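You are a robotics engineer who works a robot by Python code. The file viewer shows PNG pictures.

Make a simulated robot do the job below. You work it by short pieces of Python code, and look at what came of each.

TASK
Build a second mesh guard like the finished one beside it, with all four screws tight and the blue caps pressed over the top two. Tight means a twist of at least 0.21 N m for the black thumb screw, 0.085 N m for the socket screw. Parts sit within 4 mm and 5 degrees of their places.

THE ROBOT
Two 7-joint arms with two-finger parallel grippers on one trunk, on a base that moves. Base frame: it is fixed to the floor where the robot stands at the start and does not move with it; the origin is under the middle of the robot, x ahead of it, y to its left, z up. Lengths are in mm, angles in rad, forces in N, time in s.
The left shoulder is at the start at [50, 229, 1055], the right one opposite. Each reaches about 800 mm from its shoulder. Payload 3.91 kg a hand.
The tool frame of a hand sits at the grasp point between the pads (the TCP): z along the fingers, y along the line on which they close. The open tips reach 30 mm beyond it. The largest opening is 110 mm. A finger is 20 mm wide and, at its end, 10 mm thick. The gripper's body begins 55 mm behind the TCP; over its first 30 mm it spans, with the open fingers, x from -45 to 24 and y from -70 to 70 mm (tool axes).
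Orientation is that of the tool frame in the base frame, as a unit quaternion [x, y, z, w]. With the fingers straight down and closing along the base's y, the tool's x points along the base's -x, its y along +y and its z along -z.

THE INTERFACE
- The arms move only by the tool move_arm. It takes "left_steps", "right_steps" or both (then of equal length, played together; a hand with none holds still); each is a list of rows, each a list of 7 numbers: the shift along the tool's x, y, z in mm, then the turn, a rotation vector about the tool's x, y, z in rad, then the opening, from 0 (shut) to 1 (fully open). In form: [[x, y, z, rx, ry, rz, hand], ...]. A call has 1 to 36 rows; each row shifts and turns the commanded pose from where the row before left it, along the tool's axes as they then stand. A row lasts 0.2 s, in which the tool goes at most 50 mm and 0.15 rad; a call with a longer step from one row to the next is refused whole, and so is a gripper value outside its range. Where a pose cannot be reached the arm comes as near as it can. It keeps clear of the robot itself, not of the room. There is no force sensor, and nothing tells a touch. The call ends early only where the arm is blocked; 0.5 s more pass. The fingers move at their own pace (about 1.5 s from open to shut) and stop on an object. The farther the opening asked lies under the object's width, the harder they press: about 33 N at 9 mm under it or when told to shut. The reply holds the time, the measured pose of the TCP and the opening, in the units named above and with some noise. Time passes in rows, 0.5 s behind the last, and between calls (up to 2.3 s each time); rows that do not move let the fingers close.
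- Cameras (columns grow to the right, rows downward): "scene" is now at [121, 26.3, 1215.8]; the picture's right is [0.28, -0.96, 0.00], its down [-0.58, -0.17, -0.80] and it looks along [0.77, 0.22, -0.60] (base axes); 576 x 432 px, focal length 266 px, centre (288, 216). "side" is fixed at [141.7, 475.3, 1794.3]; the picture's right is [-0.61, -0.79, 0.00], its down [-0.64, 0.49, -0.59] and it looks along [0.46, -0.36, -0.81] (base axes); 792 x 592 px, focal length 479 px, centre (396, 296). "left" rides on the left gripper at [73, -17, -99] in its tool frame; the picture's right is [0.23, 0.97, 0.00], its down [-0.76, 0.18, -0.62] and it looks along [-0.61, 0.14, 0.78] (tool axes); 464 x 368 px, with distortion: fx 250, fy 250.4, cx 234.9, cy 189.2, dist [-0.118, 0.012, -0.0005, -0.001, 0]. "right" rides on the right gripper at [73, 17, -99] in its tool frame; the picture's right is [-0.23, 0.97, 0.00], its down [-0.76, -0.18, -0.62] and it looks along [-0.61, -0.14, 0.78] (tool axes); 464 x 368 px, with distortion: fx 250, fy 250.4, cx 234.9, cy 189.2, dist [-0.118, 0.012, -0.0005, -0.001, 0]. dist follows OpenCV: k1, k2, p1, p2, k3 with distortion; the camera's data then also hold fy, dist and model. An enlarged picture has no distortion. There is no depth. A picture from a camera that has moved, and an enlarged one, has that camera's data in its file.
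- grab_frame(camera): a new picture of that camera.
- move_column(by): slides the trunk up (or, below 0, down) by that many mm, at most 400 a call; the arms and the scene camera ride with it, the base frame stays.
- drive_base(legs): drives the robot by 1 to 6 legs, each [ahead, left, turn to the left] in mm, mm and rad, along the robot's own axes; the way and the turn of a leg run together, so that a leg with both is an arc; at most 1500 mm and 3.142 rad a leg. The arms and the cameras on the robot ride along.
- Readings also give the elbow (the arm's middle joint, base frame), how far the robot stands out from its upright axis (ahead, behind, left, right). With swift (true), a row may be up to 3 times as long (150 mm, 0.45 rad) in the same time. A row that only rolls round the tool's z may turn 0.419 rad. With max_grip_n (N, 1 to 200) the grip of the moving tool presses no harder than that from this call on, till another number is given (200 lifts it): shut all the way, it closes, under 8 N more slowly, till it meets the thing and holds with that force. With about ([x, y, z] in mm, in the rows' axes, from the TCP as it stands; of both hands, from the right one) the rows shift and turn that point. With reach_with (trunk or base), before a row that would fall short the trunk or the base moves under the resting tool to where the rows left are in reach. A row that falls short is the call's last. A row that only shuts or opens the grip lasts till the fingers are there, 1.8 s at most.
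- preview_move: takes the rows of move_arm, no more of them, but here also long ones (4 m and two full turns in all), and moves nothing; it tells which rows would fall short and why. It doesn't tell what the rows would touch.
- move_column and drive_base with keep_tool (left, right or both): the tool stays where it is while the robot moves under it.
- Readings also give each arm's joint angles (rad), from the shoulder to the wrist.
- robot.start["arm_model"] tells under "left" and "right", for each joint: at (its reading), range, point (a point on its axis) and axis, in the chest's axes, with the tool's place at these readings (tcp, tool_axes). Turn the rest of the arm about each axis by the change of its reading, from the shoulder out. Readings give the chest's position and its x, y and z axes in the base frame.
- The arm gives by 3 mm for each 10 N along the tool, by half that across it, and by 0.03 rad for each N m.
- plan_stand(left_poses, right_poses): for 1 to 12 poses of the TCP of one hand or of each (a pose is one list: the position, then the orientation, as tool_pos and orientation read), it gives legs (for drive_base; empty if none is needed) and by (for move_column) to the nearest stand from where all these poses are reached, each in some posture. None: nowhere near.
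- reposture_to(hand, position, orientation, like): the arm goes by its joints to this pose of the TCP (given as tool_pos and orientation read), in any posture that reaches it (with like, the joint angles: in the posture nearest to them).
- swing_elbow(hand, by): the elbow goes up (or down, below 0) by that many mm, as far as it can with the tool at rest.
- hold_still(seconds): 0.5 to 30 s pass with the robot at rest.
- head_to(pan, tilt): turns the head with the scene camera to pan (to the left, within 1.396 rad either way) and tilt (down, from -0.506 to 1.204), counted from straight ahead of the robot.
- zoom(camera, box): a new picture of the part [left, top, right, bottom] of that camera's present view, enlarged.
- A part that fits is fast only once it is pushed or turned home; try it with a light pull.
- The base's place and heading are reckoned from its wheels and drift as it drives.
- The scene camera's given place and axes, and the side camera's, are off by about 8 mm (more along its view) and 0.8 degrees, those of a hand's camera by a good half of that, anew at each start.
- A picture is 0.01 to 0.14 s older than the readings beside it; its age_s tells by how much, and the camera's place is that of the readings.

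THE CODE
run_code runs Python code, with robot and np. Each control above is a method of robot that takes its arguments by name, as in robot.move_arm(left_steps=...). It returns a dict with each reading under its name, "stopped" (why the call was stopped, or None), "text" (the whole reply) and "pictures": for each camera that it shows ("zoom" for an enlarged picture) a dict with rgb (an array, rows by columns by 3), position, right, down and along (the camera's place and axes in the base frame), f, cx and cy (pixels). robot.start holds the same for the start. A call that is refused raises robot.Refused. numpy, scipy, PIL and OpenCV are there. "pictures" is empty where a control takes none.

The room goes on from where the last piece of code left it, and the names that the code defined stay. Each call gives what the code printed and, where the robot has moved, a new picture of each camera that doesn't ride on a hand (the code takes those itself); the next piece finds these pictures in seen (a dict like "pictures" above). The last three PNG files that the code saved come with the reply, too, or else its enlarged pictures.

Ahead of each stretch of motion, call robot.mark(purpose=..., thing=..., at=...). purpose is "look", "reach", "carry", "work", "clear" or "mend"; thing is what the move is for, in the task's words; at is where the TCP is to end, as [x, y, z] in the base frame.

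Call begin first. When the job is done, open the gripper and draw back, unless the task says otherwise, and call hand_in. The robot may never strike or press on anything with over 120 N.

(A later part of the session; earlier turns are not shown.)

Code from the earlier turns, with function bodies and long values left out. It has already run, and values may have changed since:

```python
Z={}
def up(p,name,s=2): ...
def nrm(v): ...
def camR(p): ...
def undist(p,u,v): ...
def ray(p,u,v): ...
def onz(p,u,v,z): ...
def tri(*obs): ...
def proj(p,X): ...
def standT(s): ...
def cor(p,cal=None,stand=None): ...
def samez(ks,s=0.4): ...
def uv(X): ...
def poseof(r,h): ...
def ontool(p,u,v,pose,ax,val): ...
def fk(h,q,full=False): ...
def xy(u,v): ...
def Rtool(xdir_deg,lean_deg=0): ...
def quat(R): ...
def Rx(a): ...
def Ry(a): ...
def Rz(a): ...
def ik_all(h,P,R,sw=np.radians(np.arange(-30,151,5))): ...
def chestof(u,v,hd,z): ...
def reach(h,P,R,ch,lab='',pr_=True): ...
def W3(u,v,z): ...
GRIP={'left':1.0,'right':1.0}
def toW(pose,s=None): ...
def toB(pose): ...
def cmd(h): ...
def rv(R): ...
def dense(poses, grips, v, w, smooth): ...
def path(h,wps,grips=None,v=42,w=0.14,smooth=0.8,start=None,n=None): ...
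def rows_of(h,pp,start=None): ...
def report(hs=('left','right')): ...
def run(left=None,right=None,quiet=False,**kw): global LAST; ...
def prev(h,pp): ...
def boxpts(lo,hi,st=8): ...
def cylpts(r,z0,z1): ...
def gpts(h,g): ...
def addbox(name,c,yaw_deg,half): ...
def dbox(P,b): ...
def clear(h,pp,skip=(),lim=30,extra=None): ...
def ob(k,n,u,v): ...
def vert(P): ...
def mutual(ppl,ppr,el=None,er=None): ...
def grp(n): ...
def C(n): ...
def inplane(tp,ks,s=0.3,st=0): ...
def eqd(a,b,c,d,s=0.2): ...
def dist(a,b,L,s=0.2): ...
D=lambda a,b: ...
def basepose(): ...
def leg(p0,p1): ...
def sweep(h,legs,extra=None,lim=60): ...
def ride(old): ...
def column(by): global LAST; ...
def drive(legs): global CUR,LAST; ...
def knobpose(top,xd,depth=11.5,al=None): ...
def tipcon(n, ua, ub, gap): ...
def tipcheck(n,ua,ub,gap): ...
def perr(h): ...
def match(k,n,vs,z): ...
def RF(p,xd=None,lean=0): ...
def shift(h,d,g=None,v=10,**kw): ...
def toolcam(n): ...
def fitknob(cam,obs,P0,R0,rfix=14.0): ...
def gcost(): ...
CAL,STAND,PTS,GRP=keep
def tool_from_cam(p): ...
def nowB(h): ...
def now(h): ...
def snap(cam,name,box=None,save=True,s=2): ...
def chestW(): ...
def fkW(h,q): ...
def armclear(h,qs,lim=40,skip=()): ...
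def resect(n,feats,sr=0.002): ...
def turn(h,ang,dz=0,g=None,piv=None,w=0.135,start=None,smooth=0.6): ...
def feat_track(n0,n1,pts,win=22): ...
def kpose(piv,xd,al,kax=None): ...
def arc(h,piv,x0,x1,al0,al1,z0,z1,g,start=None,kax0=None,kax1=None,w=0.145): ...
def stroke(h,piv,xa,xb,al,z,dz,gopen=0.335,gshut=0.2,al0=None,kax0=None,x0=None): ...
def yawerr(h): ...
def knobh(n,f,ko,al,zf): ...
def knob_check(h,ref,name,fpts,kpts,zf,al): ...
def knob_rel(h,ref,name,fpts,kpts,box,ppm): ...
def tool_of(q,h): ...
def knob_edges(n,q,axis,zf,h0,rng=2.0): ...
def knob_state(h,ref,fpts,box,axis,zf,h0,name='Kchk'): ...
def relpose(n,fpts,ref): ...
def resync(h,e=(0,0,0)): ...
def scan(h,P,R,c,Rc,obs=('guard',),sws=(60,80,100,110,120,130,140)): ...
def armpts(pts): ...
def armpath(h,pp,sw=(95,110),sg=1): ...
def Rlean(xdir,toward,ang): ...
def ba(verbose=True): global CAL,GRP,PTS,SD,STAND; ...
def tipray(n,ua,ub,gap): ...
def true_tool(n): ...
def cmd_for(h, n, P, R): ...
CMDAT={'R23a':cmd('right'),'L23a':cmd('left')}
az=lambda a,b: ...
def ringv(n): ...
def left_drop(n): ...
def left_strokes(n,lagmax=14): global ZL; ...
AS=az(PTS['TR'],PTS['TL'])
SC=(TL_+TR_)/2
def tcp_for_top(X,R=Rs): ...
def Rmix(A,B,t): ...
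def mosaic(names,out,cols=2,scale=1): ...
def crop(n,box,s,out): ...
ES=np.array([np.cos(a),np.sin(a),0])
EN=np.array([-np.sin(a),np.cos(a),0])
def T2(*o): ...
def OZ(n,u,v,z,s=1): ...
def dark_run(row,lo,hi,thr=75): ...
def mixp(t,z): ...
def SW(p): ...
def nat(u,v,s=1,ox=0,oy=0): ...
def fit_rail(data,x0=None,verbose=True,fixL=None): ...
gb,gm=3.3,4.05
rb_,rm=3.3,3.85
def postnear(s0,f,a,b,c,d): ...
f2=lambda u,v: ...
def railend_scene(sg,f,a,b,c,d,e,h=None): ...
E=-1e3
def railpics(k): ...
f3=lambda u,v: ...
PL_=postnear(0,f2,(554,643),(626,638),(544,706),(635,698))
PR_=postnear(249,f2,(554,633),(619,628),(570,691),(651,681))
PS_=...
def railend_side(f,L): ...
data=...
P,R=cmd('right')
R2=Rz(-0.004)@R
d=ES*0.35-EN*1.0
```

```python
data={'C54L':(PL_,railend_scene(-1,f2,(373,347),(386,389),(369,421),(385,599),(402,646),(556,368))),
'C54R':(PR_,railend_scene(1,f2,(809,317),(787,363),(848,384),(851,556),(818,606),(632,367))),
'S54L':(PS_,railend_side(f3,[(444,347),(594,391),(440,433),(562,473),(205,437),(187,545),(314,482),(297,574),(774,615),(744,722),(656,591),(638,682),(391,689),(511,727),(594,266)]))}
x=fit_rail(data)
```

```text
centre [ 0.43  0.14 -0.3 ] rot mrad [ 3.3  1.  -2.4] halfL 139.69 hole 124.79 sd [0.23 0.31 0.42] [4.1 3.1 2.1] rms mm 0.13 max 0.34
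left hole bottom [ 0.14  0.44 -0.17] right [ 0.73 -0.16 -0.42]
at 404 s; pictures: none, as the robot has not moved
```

```python
addbox('toprail',[SC[0],SC[1],1024.2],AS,[139.5,15,15])
ch=chestW()
am=robot.start['arm_model']; print([j['range'] for j in am['left']['joints']] if 'joints' in am['left'] else am['left'].keys())
s1=PTS['sock1']; s2=PTS['sock2']; print(s1,s2)
HR=SW([249.6,-0.1,30]); HL=SW([0.1,0.4,30])
for xd in (-130,-107,-80):
    for l in (0,15,25):
        R=Rtool(xd,l); reach('left',s2-[0,0,3]-R[:,2]*24,R,ch,'s2 %d %d'%(xd,l))
for xd in (-160,-130,-107,-80):
    R=Rtool(xd,0); reach('left',s1-[0,0,3]-R[:,2]*27,R,ch,'s1 %d %d'%(xd,0))
for xd in (AS+180,AS+200,AS+220):
    for l in (0,15,25):
        R=Rtool(xd,l)
        for dz in (10,48): reach('left',HR+[0,0,dz]-R[:,2]*24,R,ch,'HR %d %d dz%d'%(xd,l,dz))
for xd in (AS+180,AS+240,AS+300,AS,AS+60,AS+120):
    R=Rtool(xd,0); reach('left',HL+[0,0,8]-R[:,2]*27,R,ch,'HL %d'%(xd)); reach('right',HR+[0,0,8]-R[:,2]*27,R,ch,'   HR %d'%(xd))
```

```text
dict_keys(['at', 'range', 'point', 'axis', 'slides', 'tcp', 'tool_axes'])
[500.41 393.16 825.42] [481.37 439.67 825.19]
s2 -130 0 left L=586  | q6+1 sw -29..140 q7 2.6..3.0 q@29 [ 0.6  0.8  0.2  0.7 -2.6  1.6  2.9] | q6-1 sw -29..140 q7 -0.6..-0.1 q@55 [ 0.6  1.  -0.2  0.7  0.9 -1.5 -0.1]
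s2 -130 15 left L=540  | q6+1 sw -29..119 q7 2.4..-3.0 q@95 [ 0.3  1.3 -0.6  1.1 -1.7  1.  -3. ] | q6-1 sw -29..150 q7 -0.7..-0.1 q@55 [ 0.2  1.   0.2  1.1  0.9 -1.3  0. ]
s2 -130 25 left L=515  | q6+1 sw 10..140 q7 2.8..-2.9 q@95 [-0.1  1.3 -0.1  1.3 -1.8  0.8 -2.9] | q6-1 sw -29..150 q7 -0.8..0.0 q@59 [-0.1  1.   0.3  1.3  0.9 -1.1  0.1]
s2 -107 0 left L=586  | q6+1 sw -29..140 q7 3.0..-2.9 q@80 [ 0.8  1.1 -0.7  0.7 -1.8  1.4 -2.8] | q6-1 sw -29..140 q7 -0.2..0.3 q@55 [ 0.6  1.  -0.2  0.7  0.9 -1.5  0.3]
s2 -107 15 left L=535  | q6+1 sw -29..130 q7 2.9..-2.5 q@70 [ 0.2  1.1 -0.1  1.1 -2.2  1.3 -2.6] | q6-1 sw -29..130 q7 -0.3..0.7 q@50 [ 0.2  0.9  0.2  1.1  0.7 -1.4  0.4]
s2 -107 25 left L=506  | q6+1 sw -29..150 q7 2.8..-2.0 q@80 [-0.   1.2 -0.   1.3 -2.2  1.1 -2.4] | q6-1 sw -29..150 q7 -0.3..1.1 q@59 [-0.   1.   0.2  1.3  0.7 -1.2  0.6]
s2 -80 0 left L=586  | q6+1 sw -29..140 q7 -2.9..-2.4 q@75 [ 0.7  1.1 -0.6  0.7 -1.9  1.4 -2.3] | q6-1 sw -29..140 q7 0.3..0.7 q@55 [ 0.6  1.  -0.2  0.7  0.9 -1.5  0.8]
s2 -80 15 left L=541  | q6+1 sw -29..130 q7 -2.9..-1.9 q@70 [ 0.3  1.1 -0.2  1.1 -2.3  1.4 -2.1] | q6-1 sw -29..130 q7 0.2..1.2 q@50 [ 0.3  0.9  0.1  1.1  0.6 -1.5  0.9]
s2 -80 25 left L=517  | q6+1 sw -29..130 q7 -2.9..-1.6 q@70 [ 0.2  1.1 -0.1  1.3 -2.5  1.3 -1.9] | q6-1 sw -29..130 q7 0.2..1.6 q@50 [ 0.2  0.9  0.1  1.3  0.4 -1.4  1. ]
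s1 -160 0 left L=548  | q6+1 sw -29..130 q7 2.0..2.8 q@70 [ 0.4  1.1 -0.3  1.  -2.   1.5  2.8] | q6-1 sw -29..130 q7 -1.1..-0.4 q@50 [ 0.4  0.9  0.   1.   0.8 -1.6 -0.5]
s1 -130 0 left L=548  | q6+1 sw -29..130 q7 2.5..-3.0 q@90 [ 0.7  1.2 -0.8  1.  -1.7  1.3 -2.9] | q6-1 sw -29..130 q7 -0.6..0.1 q@50 [ 0.4  0.9  0.   1.   0.8 -1.6  0.1]
s1 -107 0 left L=548  | q6+1 sw -29..130 q7 2.9..-2.6 q@70 [ 0.4  1.1 -0.3  1.  -2.   1.5 -2.6] | q6-1 sw -29..130 q7 -0.2..0.5 q@50 [ 0.4  0.9  0.   1.   0.8 -1.6  0.5]
s1 -80 0 left L=548  | q6+1 sw -29..130 q7 -2.9..-2.1 q@70 [ 0.4  1.1 -0.3  1.  -2.   1.5 -2.1] | q6-1 sw -29..130 q7 0.3..1.0 q@50 [ 0.4  0.9  0.   1.   0.8 -1.6  0.9]
HR 117 0 dz10 left L=515  | q6-1 sw 59..140 q7 0.1..-0.1 q@100 [ 1.8 -0.3 -1.6  1.3  1.8 -1.6  0.1]
HR 117 0 dz48 left L=521  | q6+1 sw 145..145 q7 3.0..3.0 q@145 [ 2.3 -0.4 -2.   1.2 -0.6  1.3  3. ] | q6-1 sw 65..145 q7 0.1..-0.2 q@105 [ 1.9 -0.3 -1.6  1.2  1.9 -1.6  0.1]
HR 117 15 dz10 left L=468  | q6+1 sw 65..150 q7 -3.0..2.9 q@90 [ 1.7 -0.1 -1.5  1.5 -1.5  1.4 -3. ] | q6-1 sw 40..150 q7 0.0..-0.2 q@95 [ 1.7 -0.1 -1.5  1.5  1.7 -1.3  0.2]
HR 117 15 dz48 left L=474  | q6+1 sw 65..150 q7 -3.0..2.9 q@90 [ 1.7 -0.1 -1.4  1.5 -1.5  1.5 -3. ] | q6-1 sw 45..150 q7 0.1..-0.2 q@100 [ 1.8 -0.1 -1.5  1.5  1.8 -1.3  0.1]
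HR 117 25 dz10 left L=438  | q6+1 sw 59..150 q7 -3.0..2.9 q@95 [ 1.7  0.  -1.6  1.7 -1.5  1.1 -2.9] | q6-1 sw 25..150 q7 -0.1..-0.3 q@90 [ 1.6 -0.  -1.5  1.7  1.6 -1.2  0.2]
HR 117 25 dz48 left L=444  | q6+1 sw 55..150 q7 -3.0..2.8 q@90 [ 1.7 -0.  -1.4  1.6 -1.5  1.3 -2.9] | q6-1 sw 29..150 q7 -0.0..-0.3 q@90 [ 1.7 -0.  -1.4  1.6  1.6 -1.3  0.2]
HR 137 0 dz10 left L=515  | q6+1 sw 59..140 q7 -2.7..-2.9 q@100 [ 1.8 -0.3 -1.6  1.3 -1.4  1.6 -2.7] | q6-1 sw 59..140 q7 0.4..0.2 q@100 [ 1.8 -0.3 -1.6  1.3  1.8 -1.6  0.4]
HR 137 0 dz48 left L=521  | q6+1 sw 65..145 q7 -2.7..-3.0 q@105 [ 1.9 -0.3 -1.6  1.2 -1.2  1.6 -2.7] | q6-1 sw 65..145 q7 0.4..0.2 q@105 [ 1.9 -0.3 -1.6  1.2  1.9 -1.6  0.4]
HR 137 15 dz10 left L=460  | q6+1 sw 45..150 q7 -2.7..-2.9 q@100 [ 1.8 -0.1 -1.6  1.6 -1.5  1.3 -2.6] | q6-1 sw 45..150 q7 0.4..0.3 q@100 [ 1.8 -0.1 -1.6  1.6  1.6 -1.3  0.6]
HR 137 15 dz48 left L=467  | q6+1 sw 50..150 q7 -2.7..-2.9 q@100 [ 1.8 -0.1 -1.5  1.5 -1.4  1.4 -2.6] | q6-1 sw 50..150 q7 0.4..0.2 q@100 [ 1.8 -0.1 -1.5  1.5  1.7 -1.4  0.6]
HR 137 25 dz10 left L=425  | q6+1 sw 29..150 q7 -2.9..-2.7 q@90 [ 1.6 -0.  -1.5  1.7 -1.8  1.3 -2.5] | q6-1 sw 29..150 q7 0.3..0.4 q@90 [ 1.6 -0.  -1.5  1.7  1.4 -1.3  0.7]
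HR 137 25 dz48 left L=431  | q6+1 sw 35..150 q7 -2.8..-2.8 q@95 [ 1.8 -0.  -1.5  1.7 -1.6  1.3 -2.5] | q6-1 sw 35..150 q7 0.3..0.4 q@95 [ 1.8 -0.  -1.5  1.7  1.5 -1.3  0.7]
HR 157 0 dz10 left L=515  | q6+1 sw 59..140 q7 -2.4..-2.6 q@100 [ 1.8 -0.3 -1.6  1.3 -1.4  1.6 -2.4] | q6-1 sw 59..140 q7 0.8..0.6 q@100 [ 1.8 -0.3 -1.6  1.3  1.8 -1.6  0.8]
HR 157 0 dz48 left L=521  | q6+1 sw 65..145 q7 -2.4..-2.6 q@105 [ 1.9 -0.3 -1.6  1.2 -1.2  1.6 -2.4] | q6-1 sw 65..145 q7 0.8..0.5 q@105 [ 1.9 -0.3 -1.6  1.2  1.9 -1.6  0.8]
HR 157 15 dz10 left L=460  | q6+1 sw 50..150 q7 -2.4..-2.4 q@100 [ 1.8 -0.2 -1.6  1.6 -1.6  1.4 -2.2] | q6-1 sw 50..150 q7 0.8..0.7 q@100 [ 1.8 -0.2 -1.6  1.6  1.6 -1.4  1. ]
HR 157 15 dz48 left L=466  | q6+1 sw 55..150 q7 -2.3..-2.5 q@105 [ 1.9 -0.2 -1.6  1.5 -1.5  1.4 -2.2] | q6-1 sw 55..150 q7 0.8..0.7 q@105 [ 1.9 -0.2 -1.6  1.5  1.7 -1.4  0.9]
HR 157 25 dz10 left L=424  | q6+1 sw 40..150 q7 -2.4..-2.1 q@95 [ 1.7 -0.1 -1.5  1.7 -1.8  1.4 -2. ] | q6-1 sw 40..150 q7 0.7..1.0 q@95 [ 1.7 -0.1 -1.5  1.7  1.3 -1.4  1.1]
HR 157 25 dz48 left L=430  | q6+1 sw 45..150 q7 -2.4..-2.2 q@100 [ 1.8 -0.1 -1.5  1.7 -1.7  1.4 -2.1] | q6-1 sw 45..150 q7 0.8..0.9 q@100 [ 1.8 -0.1 -1.5  1.7  1.4 -1.4  1.1]
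HL 117 left L=331  | q6+1 sw 70..150 q7 -3.0..2.8 q@90 [ 1.7  0.5 -1.5  2.1 -1.4  1.7 -3. ] | q6-1 sw 70..150 q7 0.2..-0.3 q@110 [ 2.   0.5 -1.8  2.1  1.9 -1.4  0.1]
   HR 117 right L=316  | q6+1 sw 70..135 q7 -0.3..-0.7 q@110 [-0.9  2.3  1.1  2.2 -1.2  1.4 -0.5] | q6-1 sw 70..135 q7 2.8..2.5 q@110 [-0.9  2.3  1.1  2.2  1.9 -1.4  2.7]
HL 177 left L=331  | q6+1 sw 70..150 q7 -1.9..-2.4 q@110 [ 2.   0.5 -1.8  2.1 -1.2  1.4 -2. ] | q6-1 sw 70..150 q7 1.2..0.7 q@110 [ 2.   0.5 -1.8  2.1  1.9 -1.4  1.1]
   HR 177 right L=316  | q6+1 sw 70..135 q7 -1.4..-1.7 q@110 [-0.9  2.3  1.1  2.2 -1.2  1.4 -1.5] | q6-1 sw 70..135 q7 1.8..1.4 q@110 [-0.9  2.3  1.1  2.2  1.9 -1.4  1.6]
HL 237 left L=331  | q6+1 sw 70..150 q7 -0.9..-1.4 q@110 [ 2.   0.5 -1.8  2.1 -1.2  1.4 -1. ] | q6-1 sw 70..150 q7 2.3..1.8 q@110 [ 2.   0.5 -1.8  2.1  1.9 -1.4  2.2]
   HR 237 right L=316  | q6+1 sw 70..135 q7 -2.4..-2.8 q@110 [-0.9  2.3  1.1  2.2 -1.2  1.4 -2.6] | q6-1 sw 70..135 q7 0.7..0.4 q@110 [-0.9  2.3  1.1  2.2  1.9 -1.4  0.6]
HL -62 left L=331  | q6+1 sw 70..150 q7 0.2..-0.3 q@110 [ 2.   0.5 -1.8  2.1 -1.2  1.4  0.1] | q6-1 sw 70..150 q7 -3.0..2.8 q@90 [ 1.7  0.5 -1.5  2.1  1.8 -1.7 -3. ]
   HR -62 right L=316  | q6+1 sw 70..135 q7 2.8..2.5 q@110 [-0.9  2.3  1.1  2.2 -1.2  1.4  2.7] | q6-1 sw 70..135 q7 -0.3..-0.7 q@110 [-0.9  2.3  1.1  2.2  1.9 -1.4 -0.5]
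HL -2 left L=331  | q6+1 sw 70..150 q7 1.2..0.7 q@110 [ 2.   0.5 -1.8  2.1 -1.2  1.4  1.1] | q6-1 sw 70..150 q7 -1.9..-2.4 q@110 [ 2.   0.5 -1.8  2.1  1.9 -1.4 -2. ]
   HR -2 right L=316  | q6+1 sw 70..135 q7 1.8..1.4 q@110 [-0.9  2.3  1.1  2.2 -1.2  1.4  1.6] | q6-1 sw 70..135 q7 -1.4..-1.7 q@110 [-0.9  2.3  1.1  2.2  1.9 -1.4 -1.5]
HL 57 left L=331  | q6+1 sw 70..150 q7 2.3..1.8 q@110 [ 2.   0.5 -1.8  2.1 -1.2  1.4  2.2] | q6-1 sw 70..150 q7 -0.9..-1.4 q@110 [ 2.   0.5 -1.8  2.1  1.9 -1.4 -1. ]
   HR 57 right L=316  | q6+1 sw 70..135 q7 0.7..0.4 q@110 [-0.9  2.3  1.1  2.2 -1.2  1.4  0.6] | q6-1 sw 70..135 q7 -2.4..-2.8 q@110 [-0.9  2.3  1.1  2.2  1.9 -1.4 -2.6]
at 404 s; pictures: none, as the robot has not moved
```

```python
print(am['left']['range'],am['right']['range'])
P,R=cmd('right'); st=(P+[0,0,0.5],R)
Wr=W3(555,-850,1125); Rw=Rtool(237,0)
G0=GRIP['right']; GRIP['right']=0.45
ppR=path('right',[(P+[0,0,50],R),(P+(Wr-P)*0.5+[0,0,35],Rmix(R,Rw,0.5)),(Wr,Rw)],[0.45,0.35,0.25],v=40,start=st)
GRIP['right']=G0
print(len(ppR)); clear('right',ppR,lim=40); armpath('right',ppR,sw=(85,100,115)); prev('right',ppR)
ch=chestW(); reach('right',Wr,Rw,ch,'wait')
RS2=Rtool(195,15); ZH=25
head2=s2-[0,0,3]; G2=head2-RS2[:,2]*ZH
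pre2=G2+[0,0,28]
PL,RL=cmd('left')
mid=PL+(pre2-PL)*0.8; mid[2]=930
ppL=path('left',[(mid,RS2),(pre2,RS2)],0.24,v=36)
print(len(ppL),pre2); clear('left',ppL,lim=40); armpath('left',ppL,sw=(70,85,100,115)); prev('left',ppL+path('left',[(G2,RS2)],0.24,start=(pre2,RS2)))
reach('left',G2,RS2,ch,'G2'); reach('left',HR+[0,0,10]-Rtool(104,15)[:,2]*25,Rtool(104,15),ch,'HR');
```

```text
[[-1.15192, 2.96706], [-0.40143, 2.56563], [-2.56563, 2.56563], [0.03491, 2.51327], [-2.86234, 2.86234], [-2.00713, 2.00713], [-3.00197, 3.00197]] [[-1.15192, 2.96706], [-0.40143, 2.56563], [-2.56563, 2.56563], [0.03491, 2.51327], [-2.86234, 2.86234], [-2.00713, 2.00713], [-3.00197, 3.00197]]
20
clear {('box', 'toprail'): (36.2, 0), ('fing', 'panel'): (20.6, 0), ('fing', 'toprail'): (8.5, 0)}
arm clear {}
right hand would fall short: row 18, 19 (row 18: joint 6, 7 at its end (1 is at the shoulder); short by 9.0 mm and 0.052 rad; another posture of the arm reaches the last pose; with reach_with the robot looks for a place from which the rows are in reach)
wait right L=367  | q6+1 sw 100..145 q7 3.0..2.6 q@125 [ 0.   2.3 -0.1  2.  -0.9  1.3  2.8] | q6-1 sw 75..145 q7 -0.0..-0.5 q@105 [-0.   2.   0.1  2.   2.  -1.5 -0.2]
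13 [475.12 437.99 874.33]
clear {('fing', 'sholder'): (34.3, 12)}
arm clear {}
every row is in reach
G2 left L=562  | q6+1 sw 5..135 q7 2.1..2.3 q@70 [ 0.2  1.1 -0.1  0.9 -1.8  1.3  2.4] | q6-1 sw -29..135 q7 -1.3..-0.9 q@55 [ 0.3  1.   0.1  0.9  1.1 -1.4 -0.7]
HR left L=477  | q6+1 sw 40..150 q7 2.9..2.6 q@119 [ 2.  -0.1 -1.8  1.5 -1.   1.1  2.9] | q6-1 sw 40..150 q7 -0.2..-0.6 q@95 [ 1.7 -0.1 -1.5  1.5  1.8 -1.3 -0.1]
at 404 s; pictures: scene, side
```

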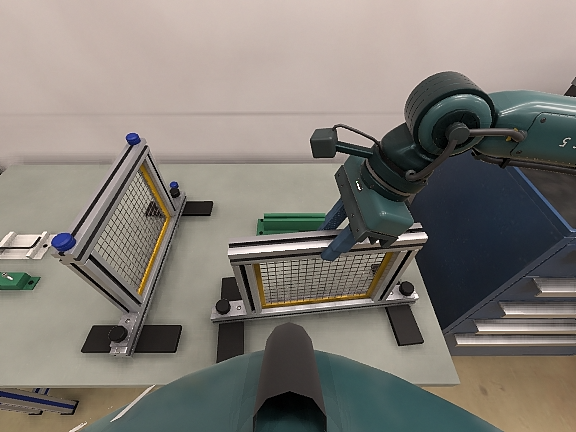

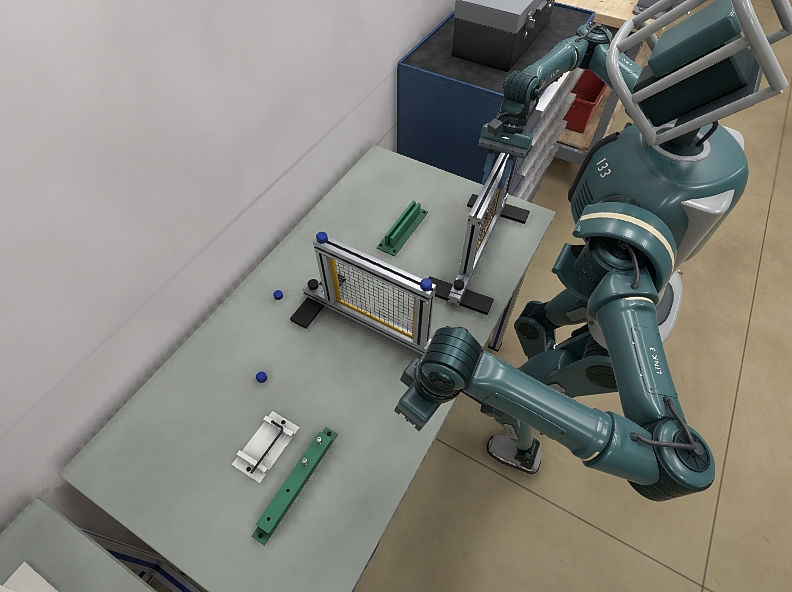

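```python
Wr=W3(575,-830,1085); Rw=Rlean(185,200,12)
G0=GRIP['right']; GRIP['right']=0.45
mid=P+(Wr-P)*0.55; mid[2]=1108
ppR=path('right',[(P+[0,0,52],R),(mid,Rmix(R,Rw,0.55)),(Wr,Rw)],[0.45,0.35,0.25],v=40,start=st)
GRIP['right']=G0
print(len(ppR)); clear('right',ppR,lim=40); armpath('right',ppR,sw=(85,100,115))
nxt=path('right',[(HR+[0,0,62],Rtool(235,0)),(HR+[0,0,32],Rtool(235,0))],0.25,start=(Wr,Rw))
prev('right',ppR+nxt); reach('right',Wr,Rw,ch,'wait');
```

```text
15
clear {('box', 'toprail'): (35.8, 0), ('fing', 'panel'): (20.6, 0), ('fing', 'toprail'): (8.5, 0)}
arm clear {}
every row is in reach
wait right L=328  | q6+1 sw 59..145 q7 -2.3..-2.6 q@100 [ 0.   1.8  0.1  2.1 -1.4  1.4 -2.3] | q6-1 sw 59..145 q7 0.9..0.6 q@100 [ 0.   1.8  0.1  2.1  1.7 -1.4  0.9]
at 404 s; pictures: scene, side
```

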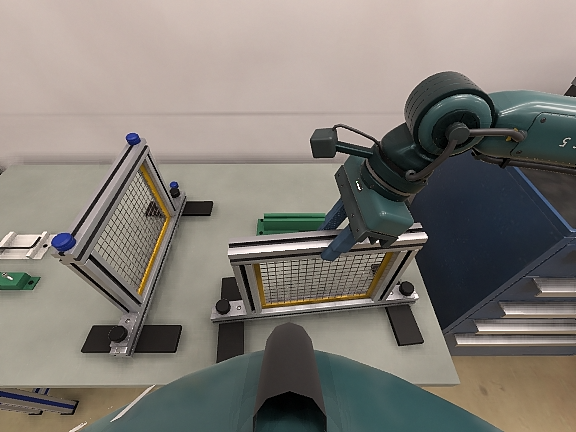

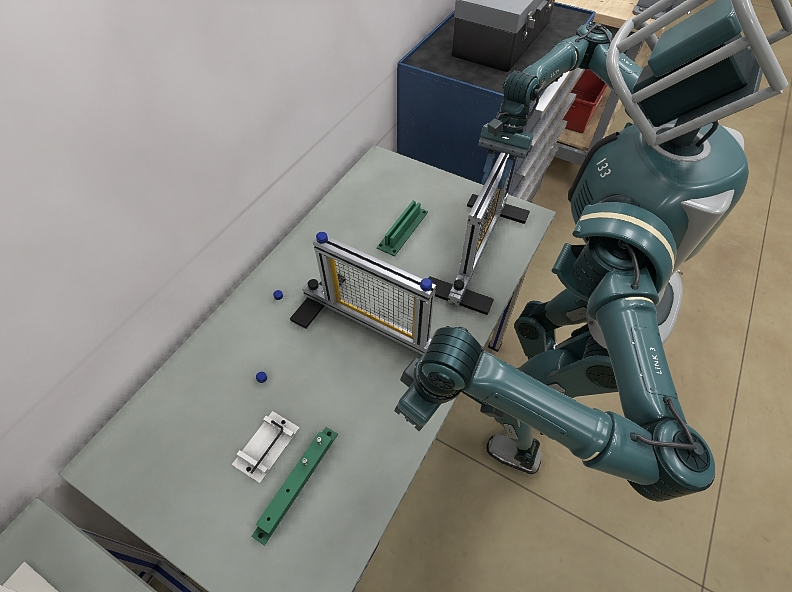

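```python
robot.mark(purpose='clear',thing='top rail',at=[float(x) for x in Wr])
run(right=[(P,R,0.45)])
railpics('55')
```

```text
right P [ 703.44 -257.36 1044.21] err [-0.81  1.83  2.3 ] rot err mrad [ 0.1  -2.21 -1.76] gap 49.7 q [ 1.57  0.79 -1.49  2.2  -1.41  1.22 -0.28] elb [798.5, -620.6, 1196.0]
at 405 s; pictures: scene, side, a.png, b.png, c.png
```

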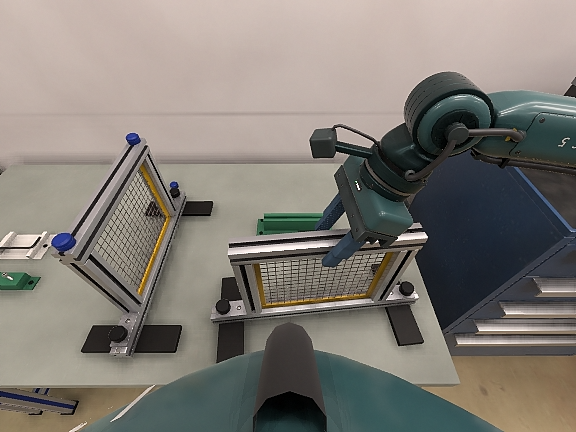

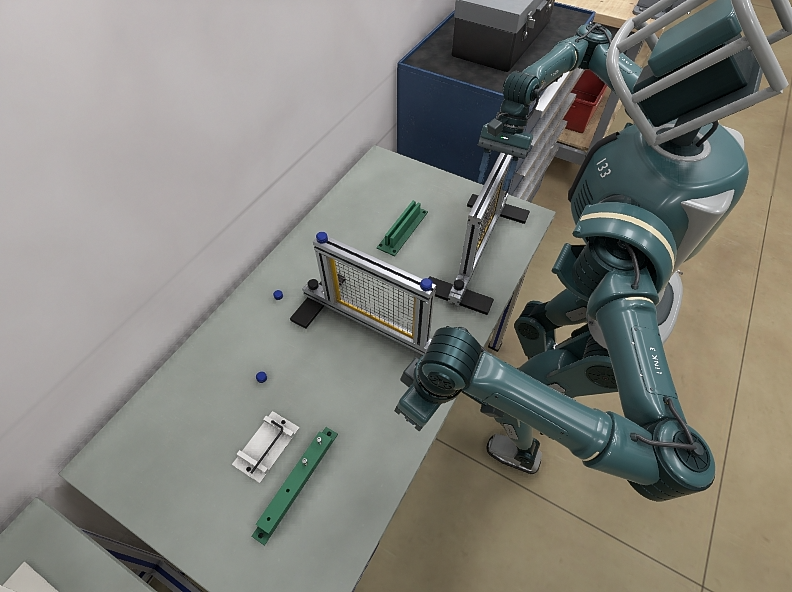

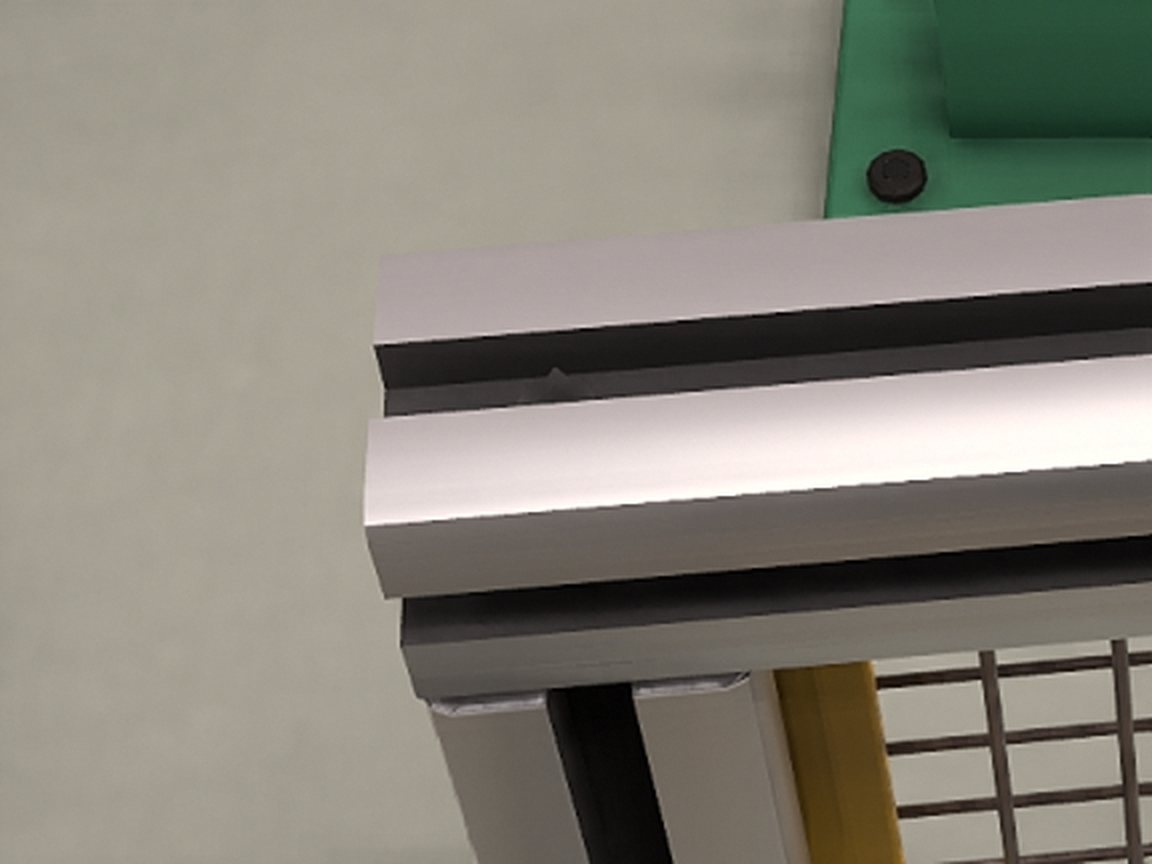

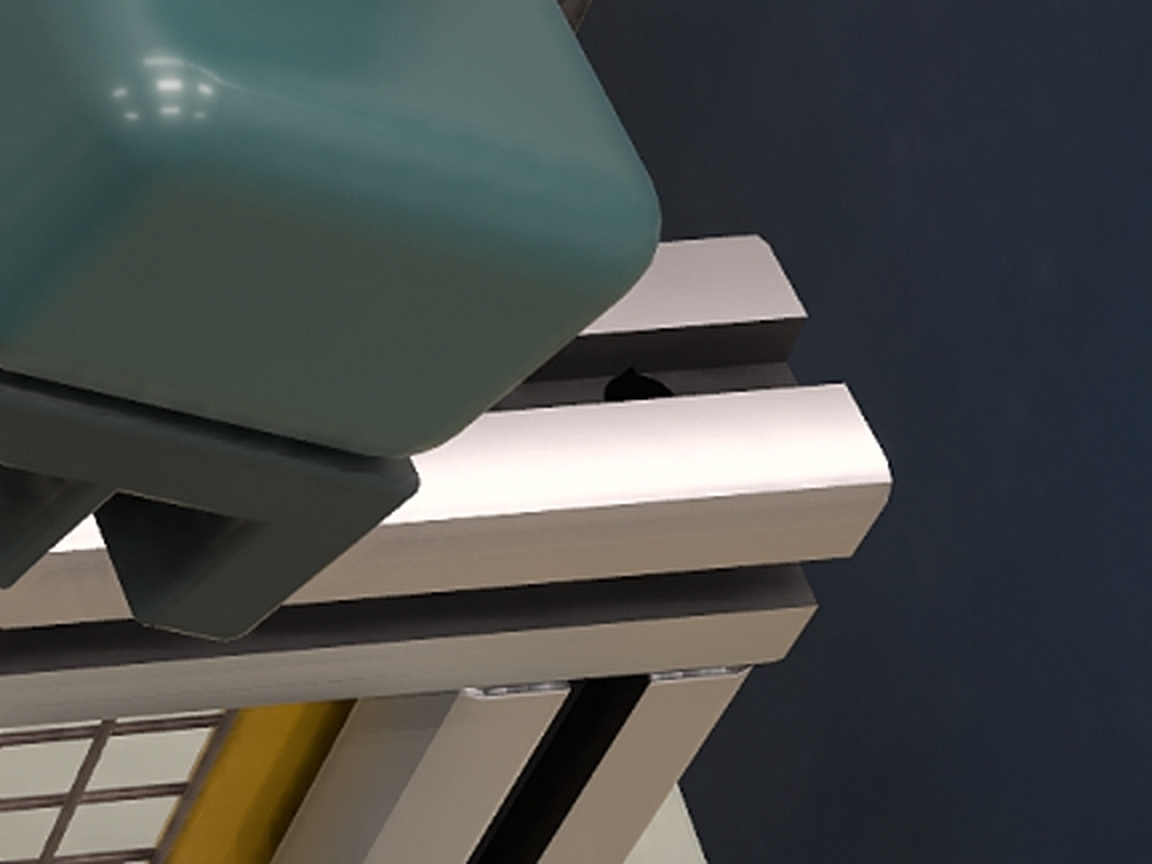

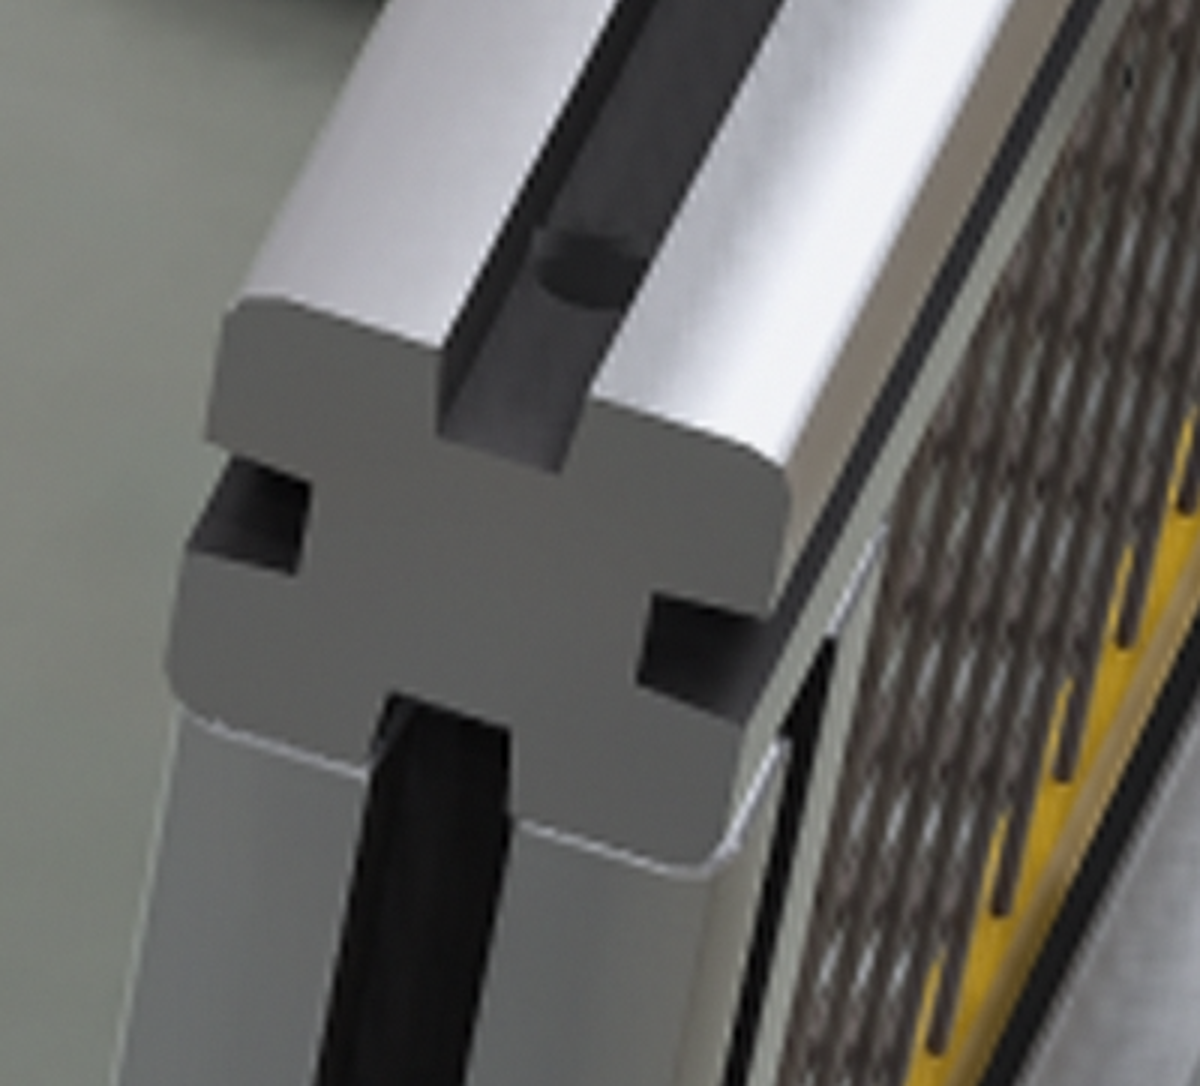

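```python
mid=PL+(pre2-PL)*0.8; mid[2]=930
ppL=path('left',[(mid,RS2),(pre2,RS2)],0.24,v=36,n=15)
robot.mark(purpose='reach',thing='socket screw (first)',at=[float(x) for x in G2])
run(left=ppL,right=ppR)
p=snap('left','L56'); CMDAT['L56']=cmd('left')
c=C('L56'); u=proj(c,s2)[0]; print(u)
snap('left','L56z',[u[0]-60,u[1]-48,u[0]+60,u[1]+48])
snap('side','S56z',[270,410,350,490])
```

```text
left P [476.64 437.54 875.81] err [ 1.52 -0.45  1.48] rot err mrad [ 3.38  5.58 -6.43] gap 27.5 q [ 1.38  1.41 -1.87  1.   -1.14  0.93  2.45] elb [264.4, 201.3, 1179.8]
right P [ 847.74 -542.9  1084.35] err [-2.08  2.39 -0.65] rot err mrad [ 2.98  1.56 -2.41] gap 28.4 q [ 1.6   1.53 -1.34  2.15 -1.55  1.62 -2.22] elb [649.7, -793.4, 1204.3]
[235.86 121.9 ]
at 408 s; pictures: scene, side, L56.png, L56z.png, S56z.png
```

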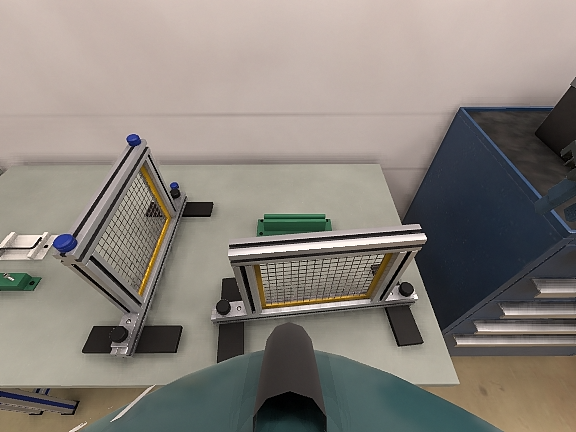

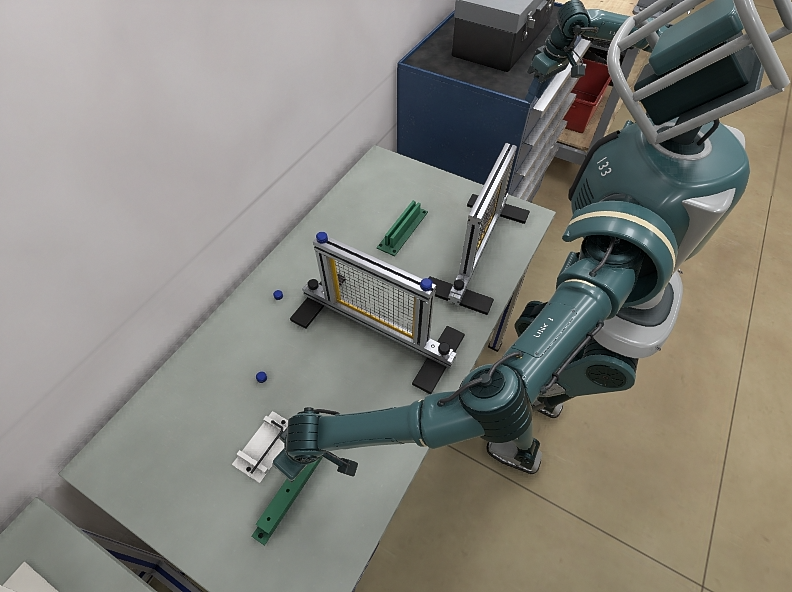

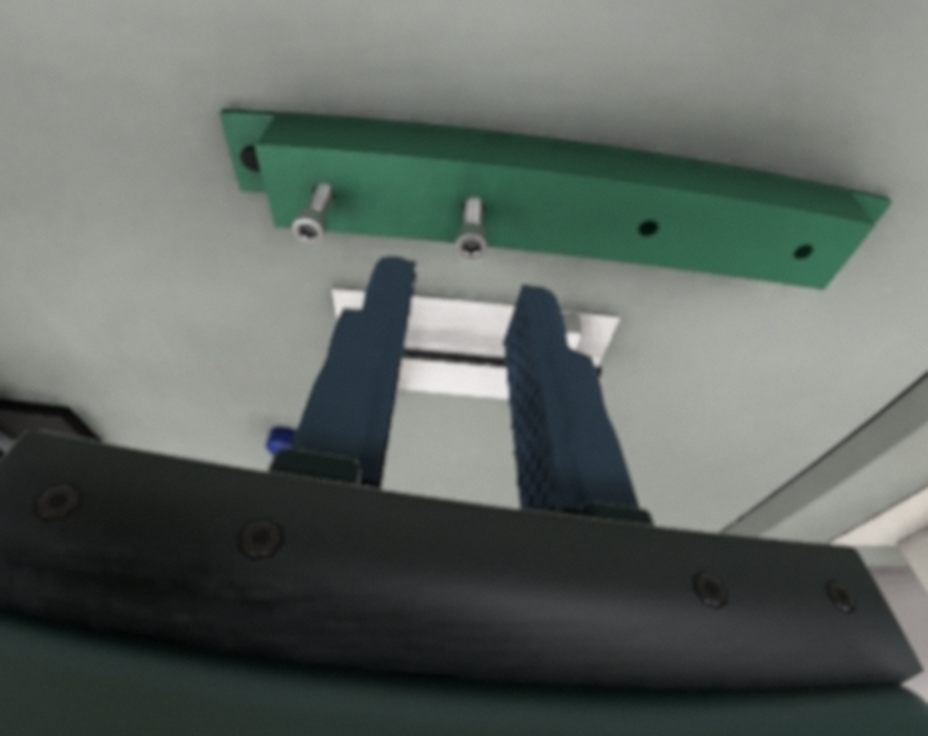

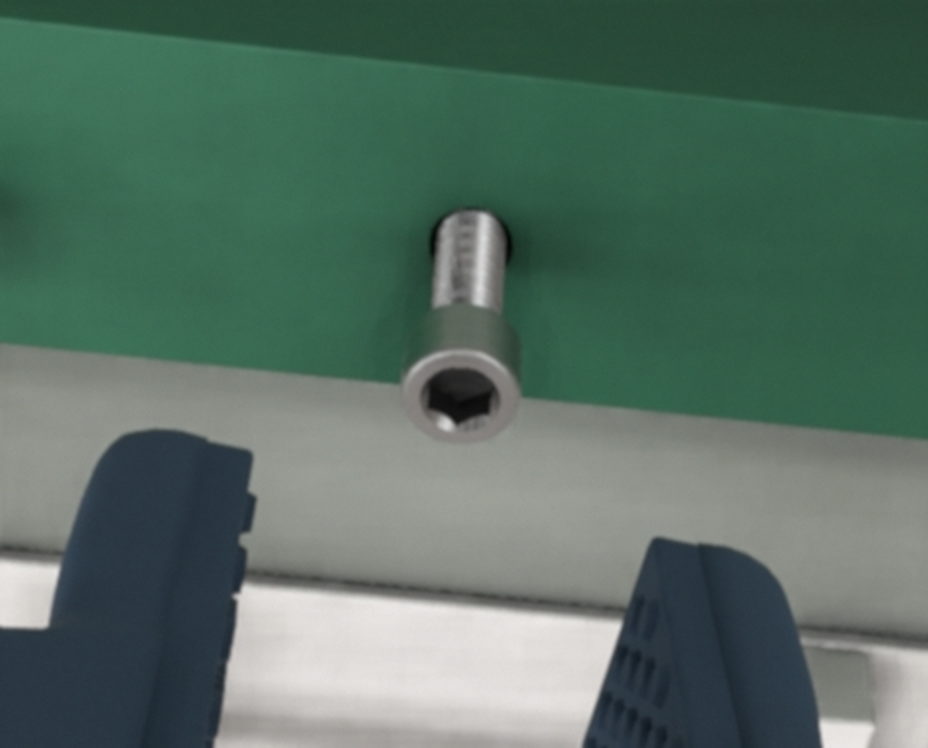

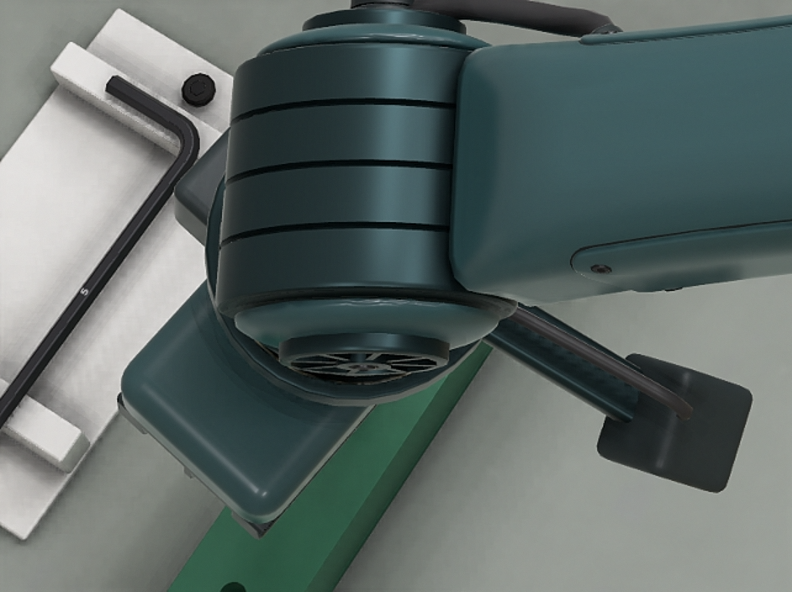

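```python
c=C('L56z'); Pt,Rt=true_tool('L56z')
hd=OZ('L56z',461,395,825.3,2); print(hd,hd-s2, 'dist',np.linalg.norm(hd-c['position']),'f',c['f'], 'diam',np.linalg.norm(OZ('L56z',401,390,825.3,2)-OZ('L56z',521,399,825.3,2)))
for z in (803,805,807): print(z,OZ('L56z',471,245,z,2))
print('in tool',Rt.T@(hd-Pt))
for k in('sock1','gA','gB','gC','wA','wB'): print(k,proj(C('L56'),PTS[k])[0]*2)
snap('left','L56y',[100,45,200,130])
snap('left','L56x',[370,80,460,155])
```

```text
[482.28 439.97 825.3 ] [0.9  0.31 0.11] dist 156.7488304673879 f 935.1 diam 9.744320159555318
803 [483.5  440.45 803.  ]
805 [482.25 439.89 805.  ]
807 [481.   439.33 807.  ]
in tool [ 6.99  0.69 50.4 ]
sock1 [307.12 229.22]
gA [241.9  188.23]
gB [220.13 109.61]
gC [893.7  197.42]
wA [349.83 382.12]
wB [332.92 287.84]
at 408 s; pictures: L56y.png, L56x.png
```

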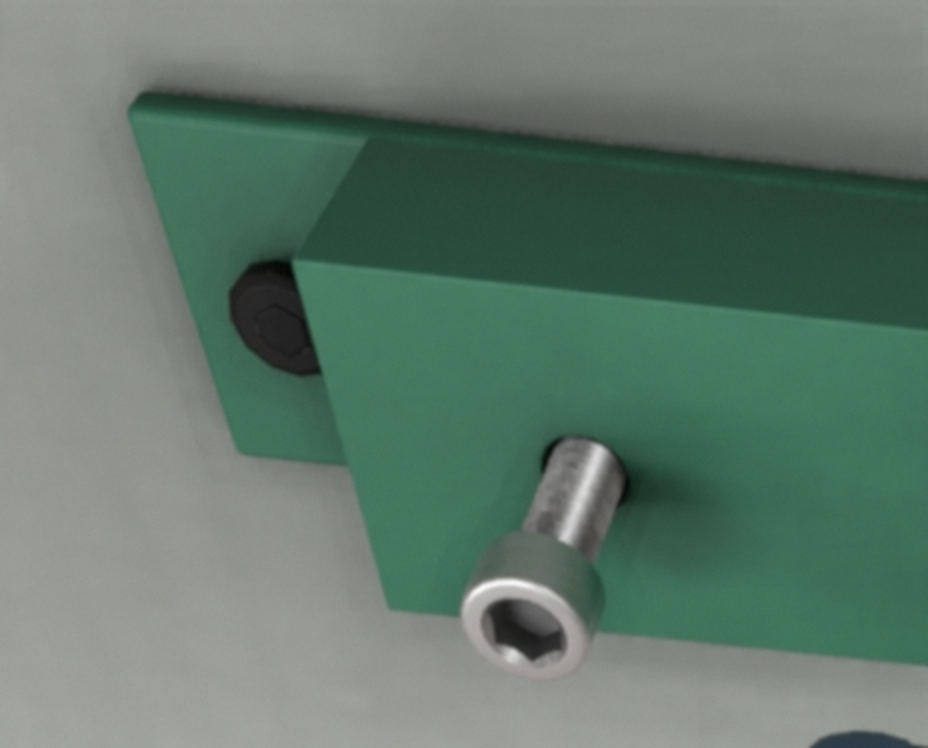

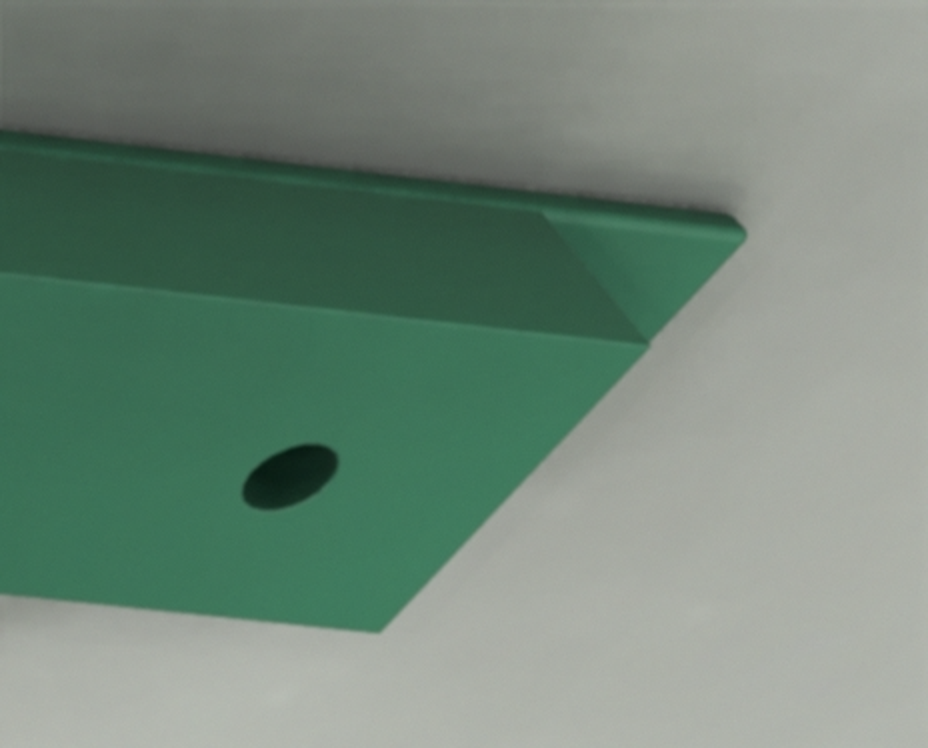

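```python
head2=hd-[0,0,3]; G2=head2-RS2[:,2]*ZH
Pc,Rc=cmd_for('left','L56',G2,RS2); print(Pc-cmd('left')[0])
run(left=path('left',[(Pc,Rc)],0.2,v=12))
p=snap('left','L57'); CMDAT['L57']=cmd('left')
snap('left','L57z',[185,105,285,185])
```

```text
[ -0.9    1.82 -29.36]
left P [476.86 440.33 846.95] err [2.64 0.52 1.98] rot err mrad [10.38  1.12 -2.65] gap 22.2 q [ 1.28  1.36 -1.88  0.92 -1.03  0.86  2.38] elb [281.5, 203.4, 1168.1]
at 409 s; pictures: scene, side, L57.png, L57z.png
```

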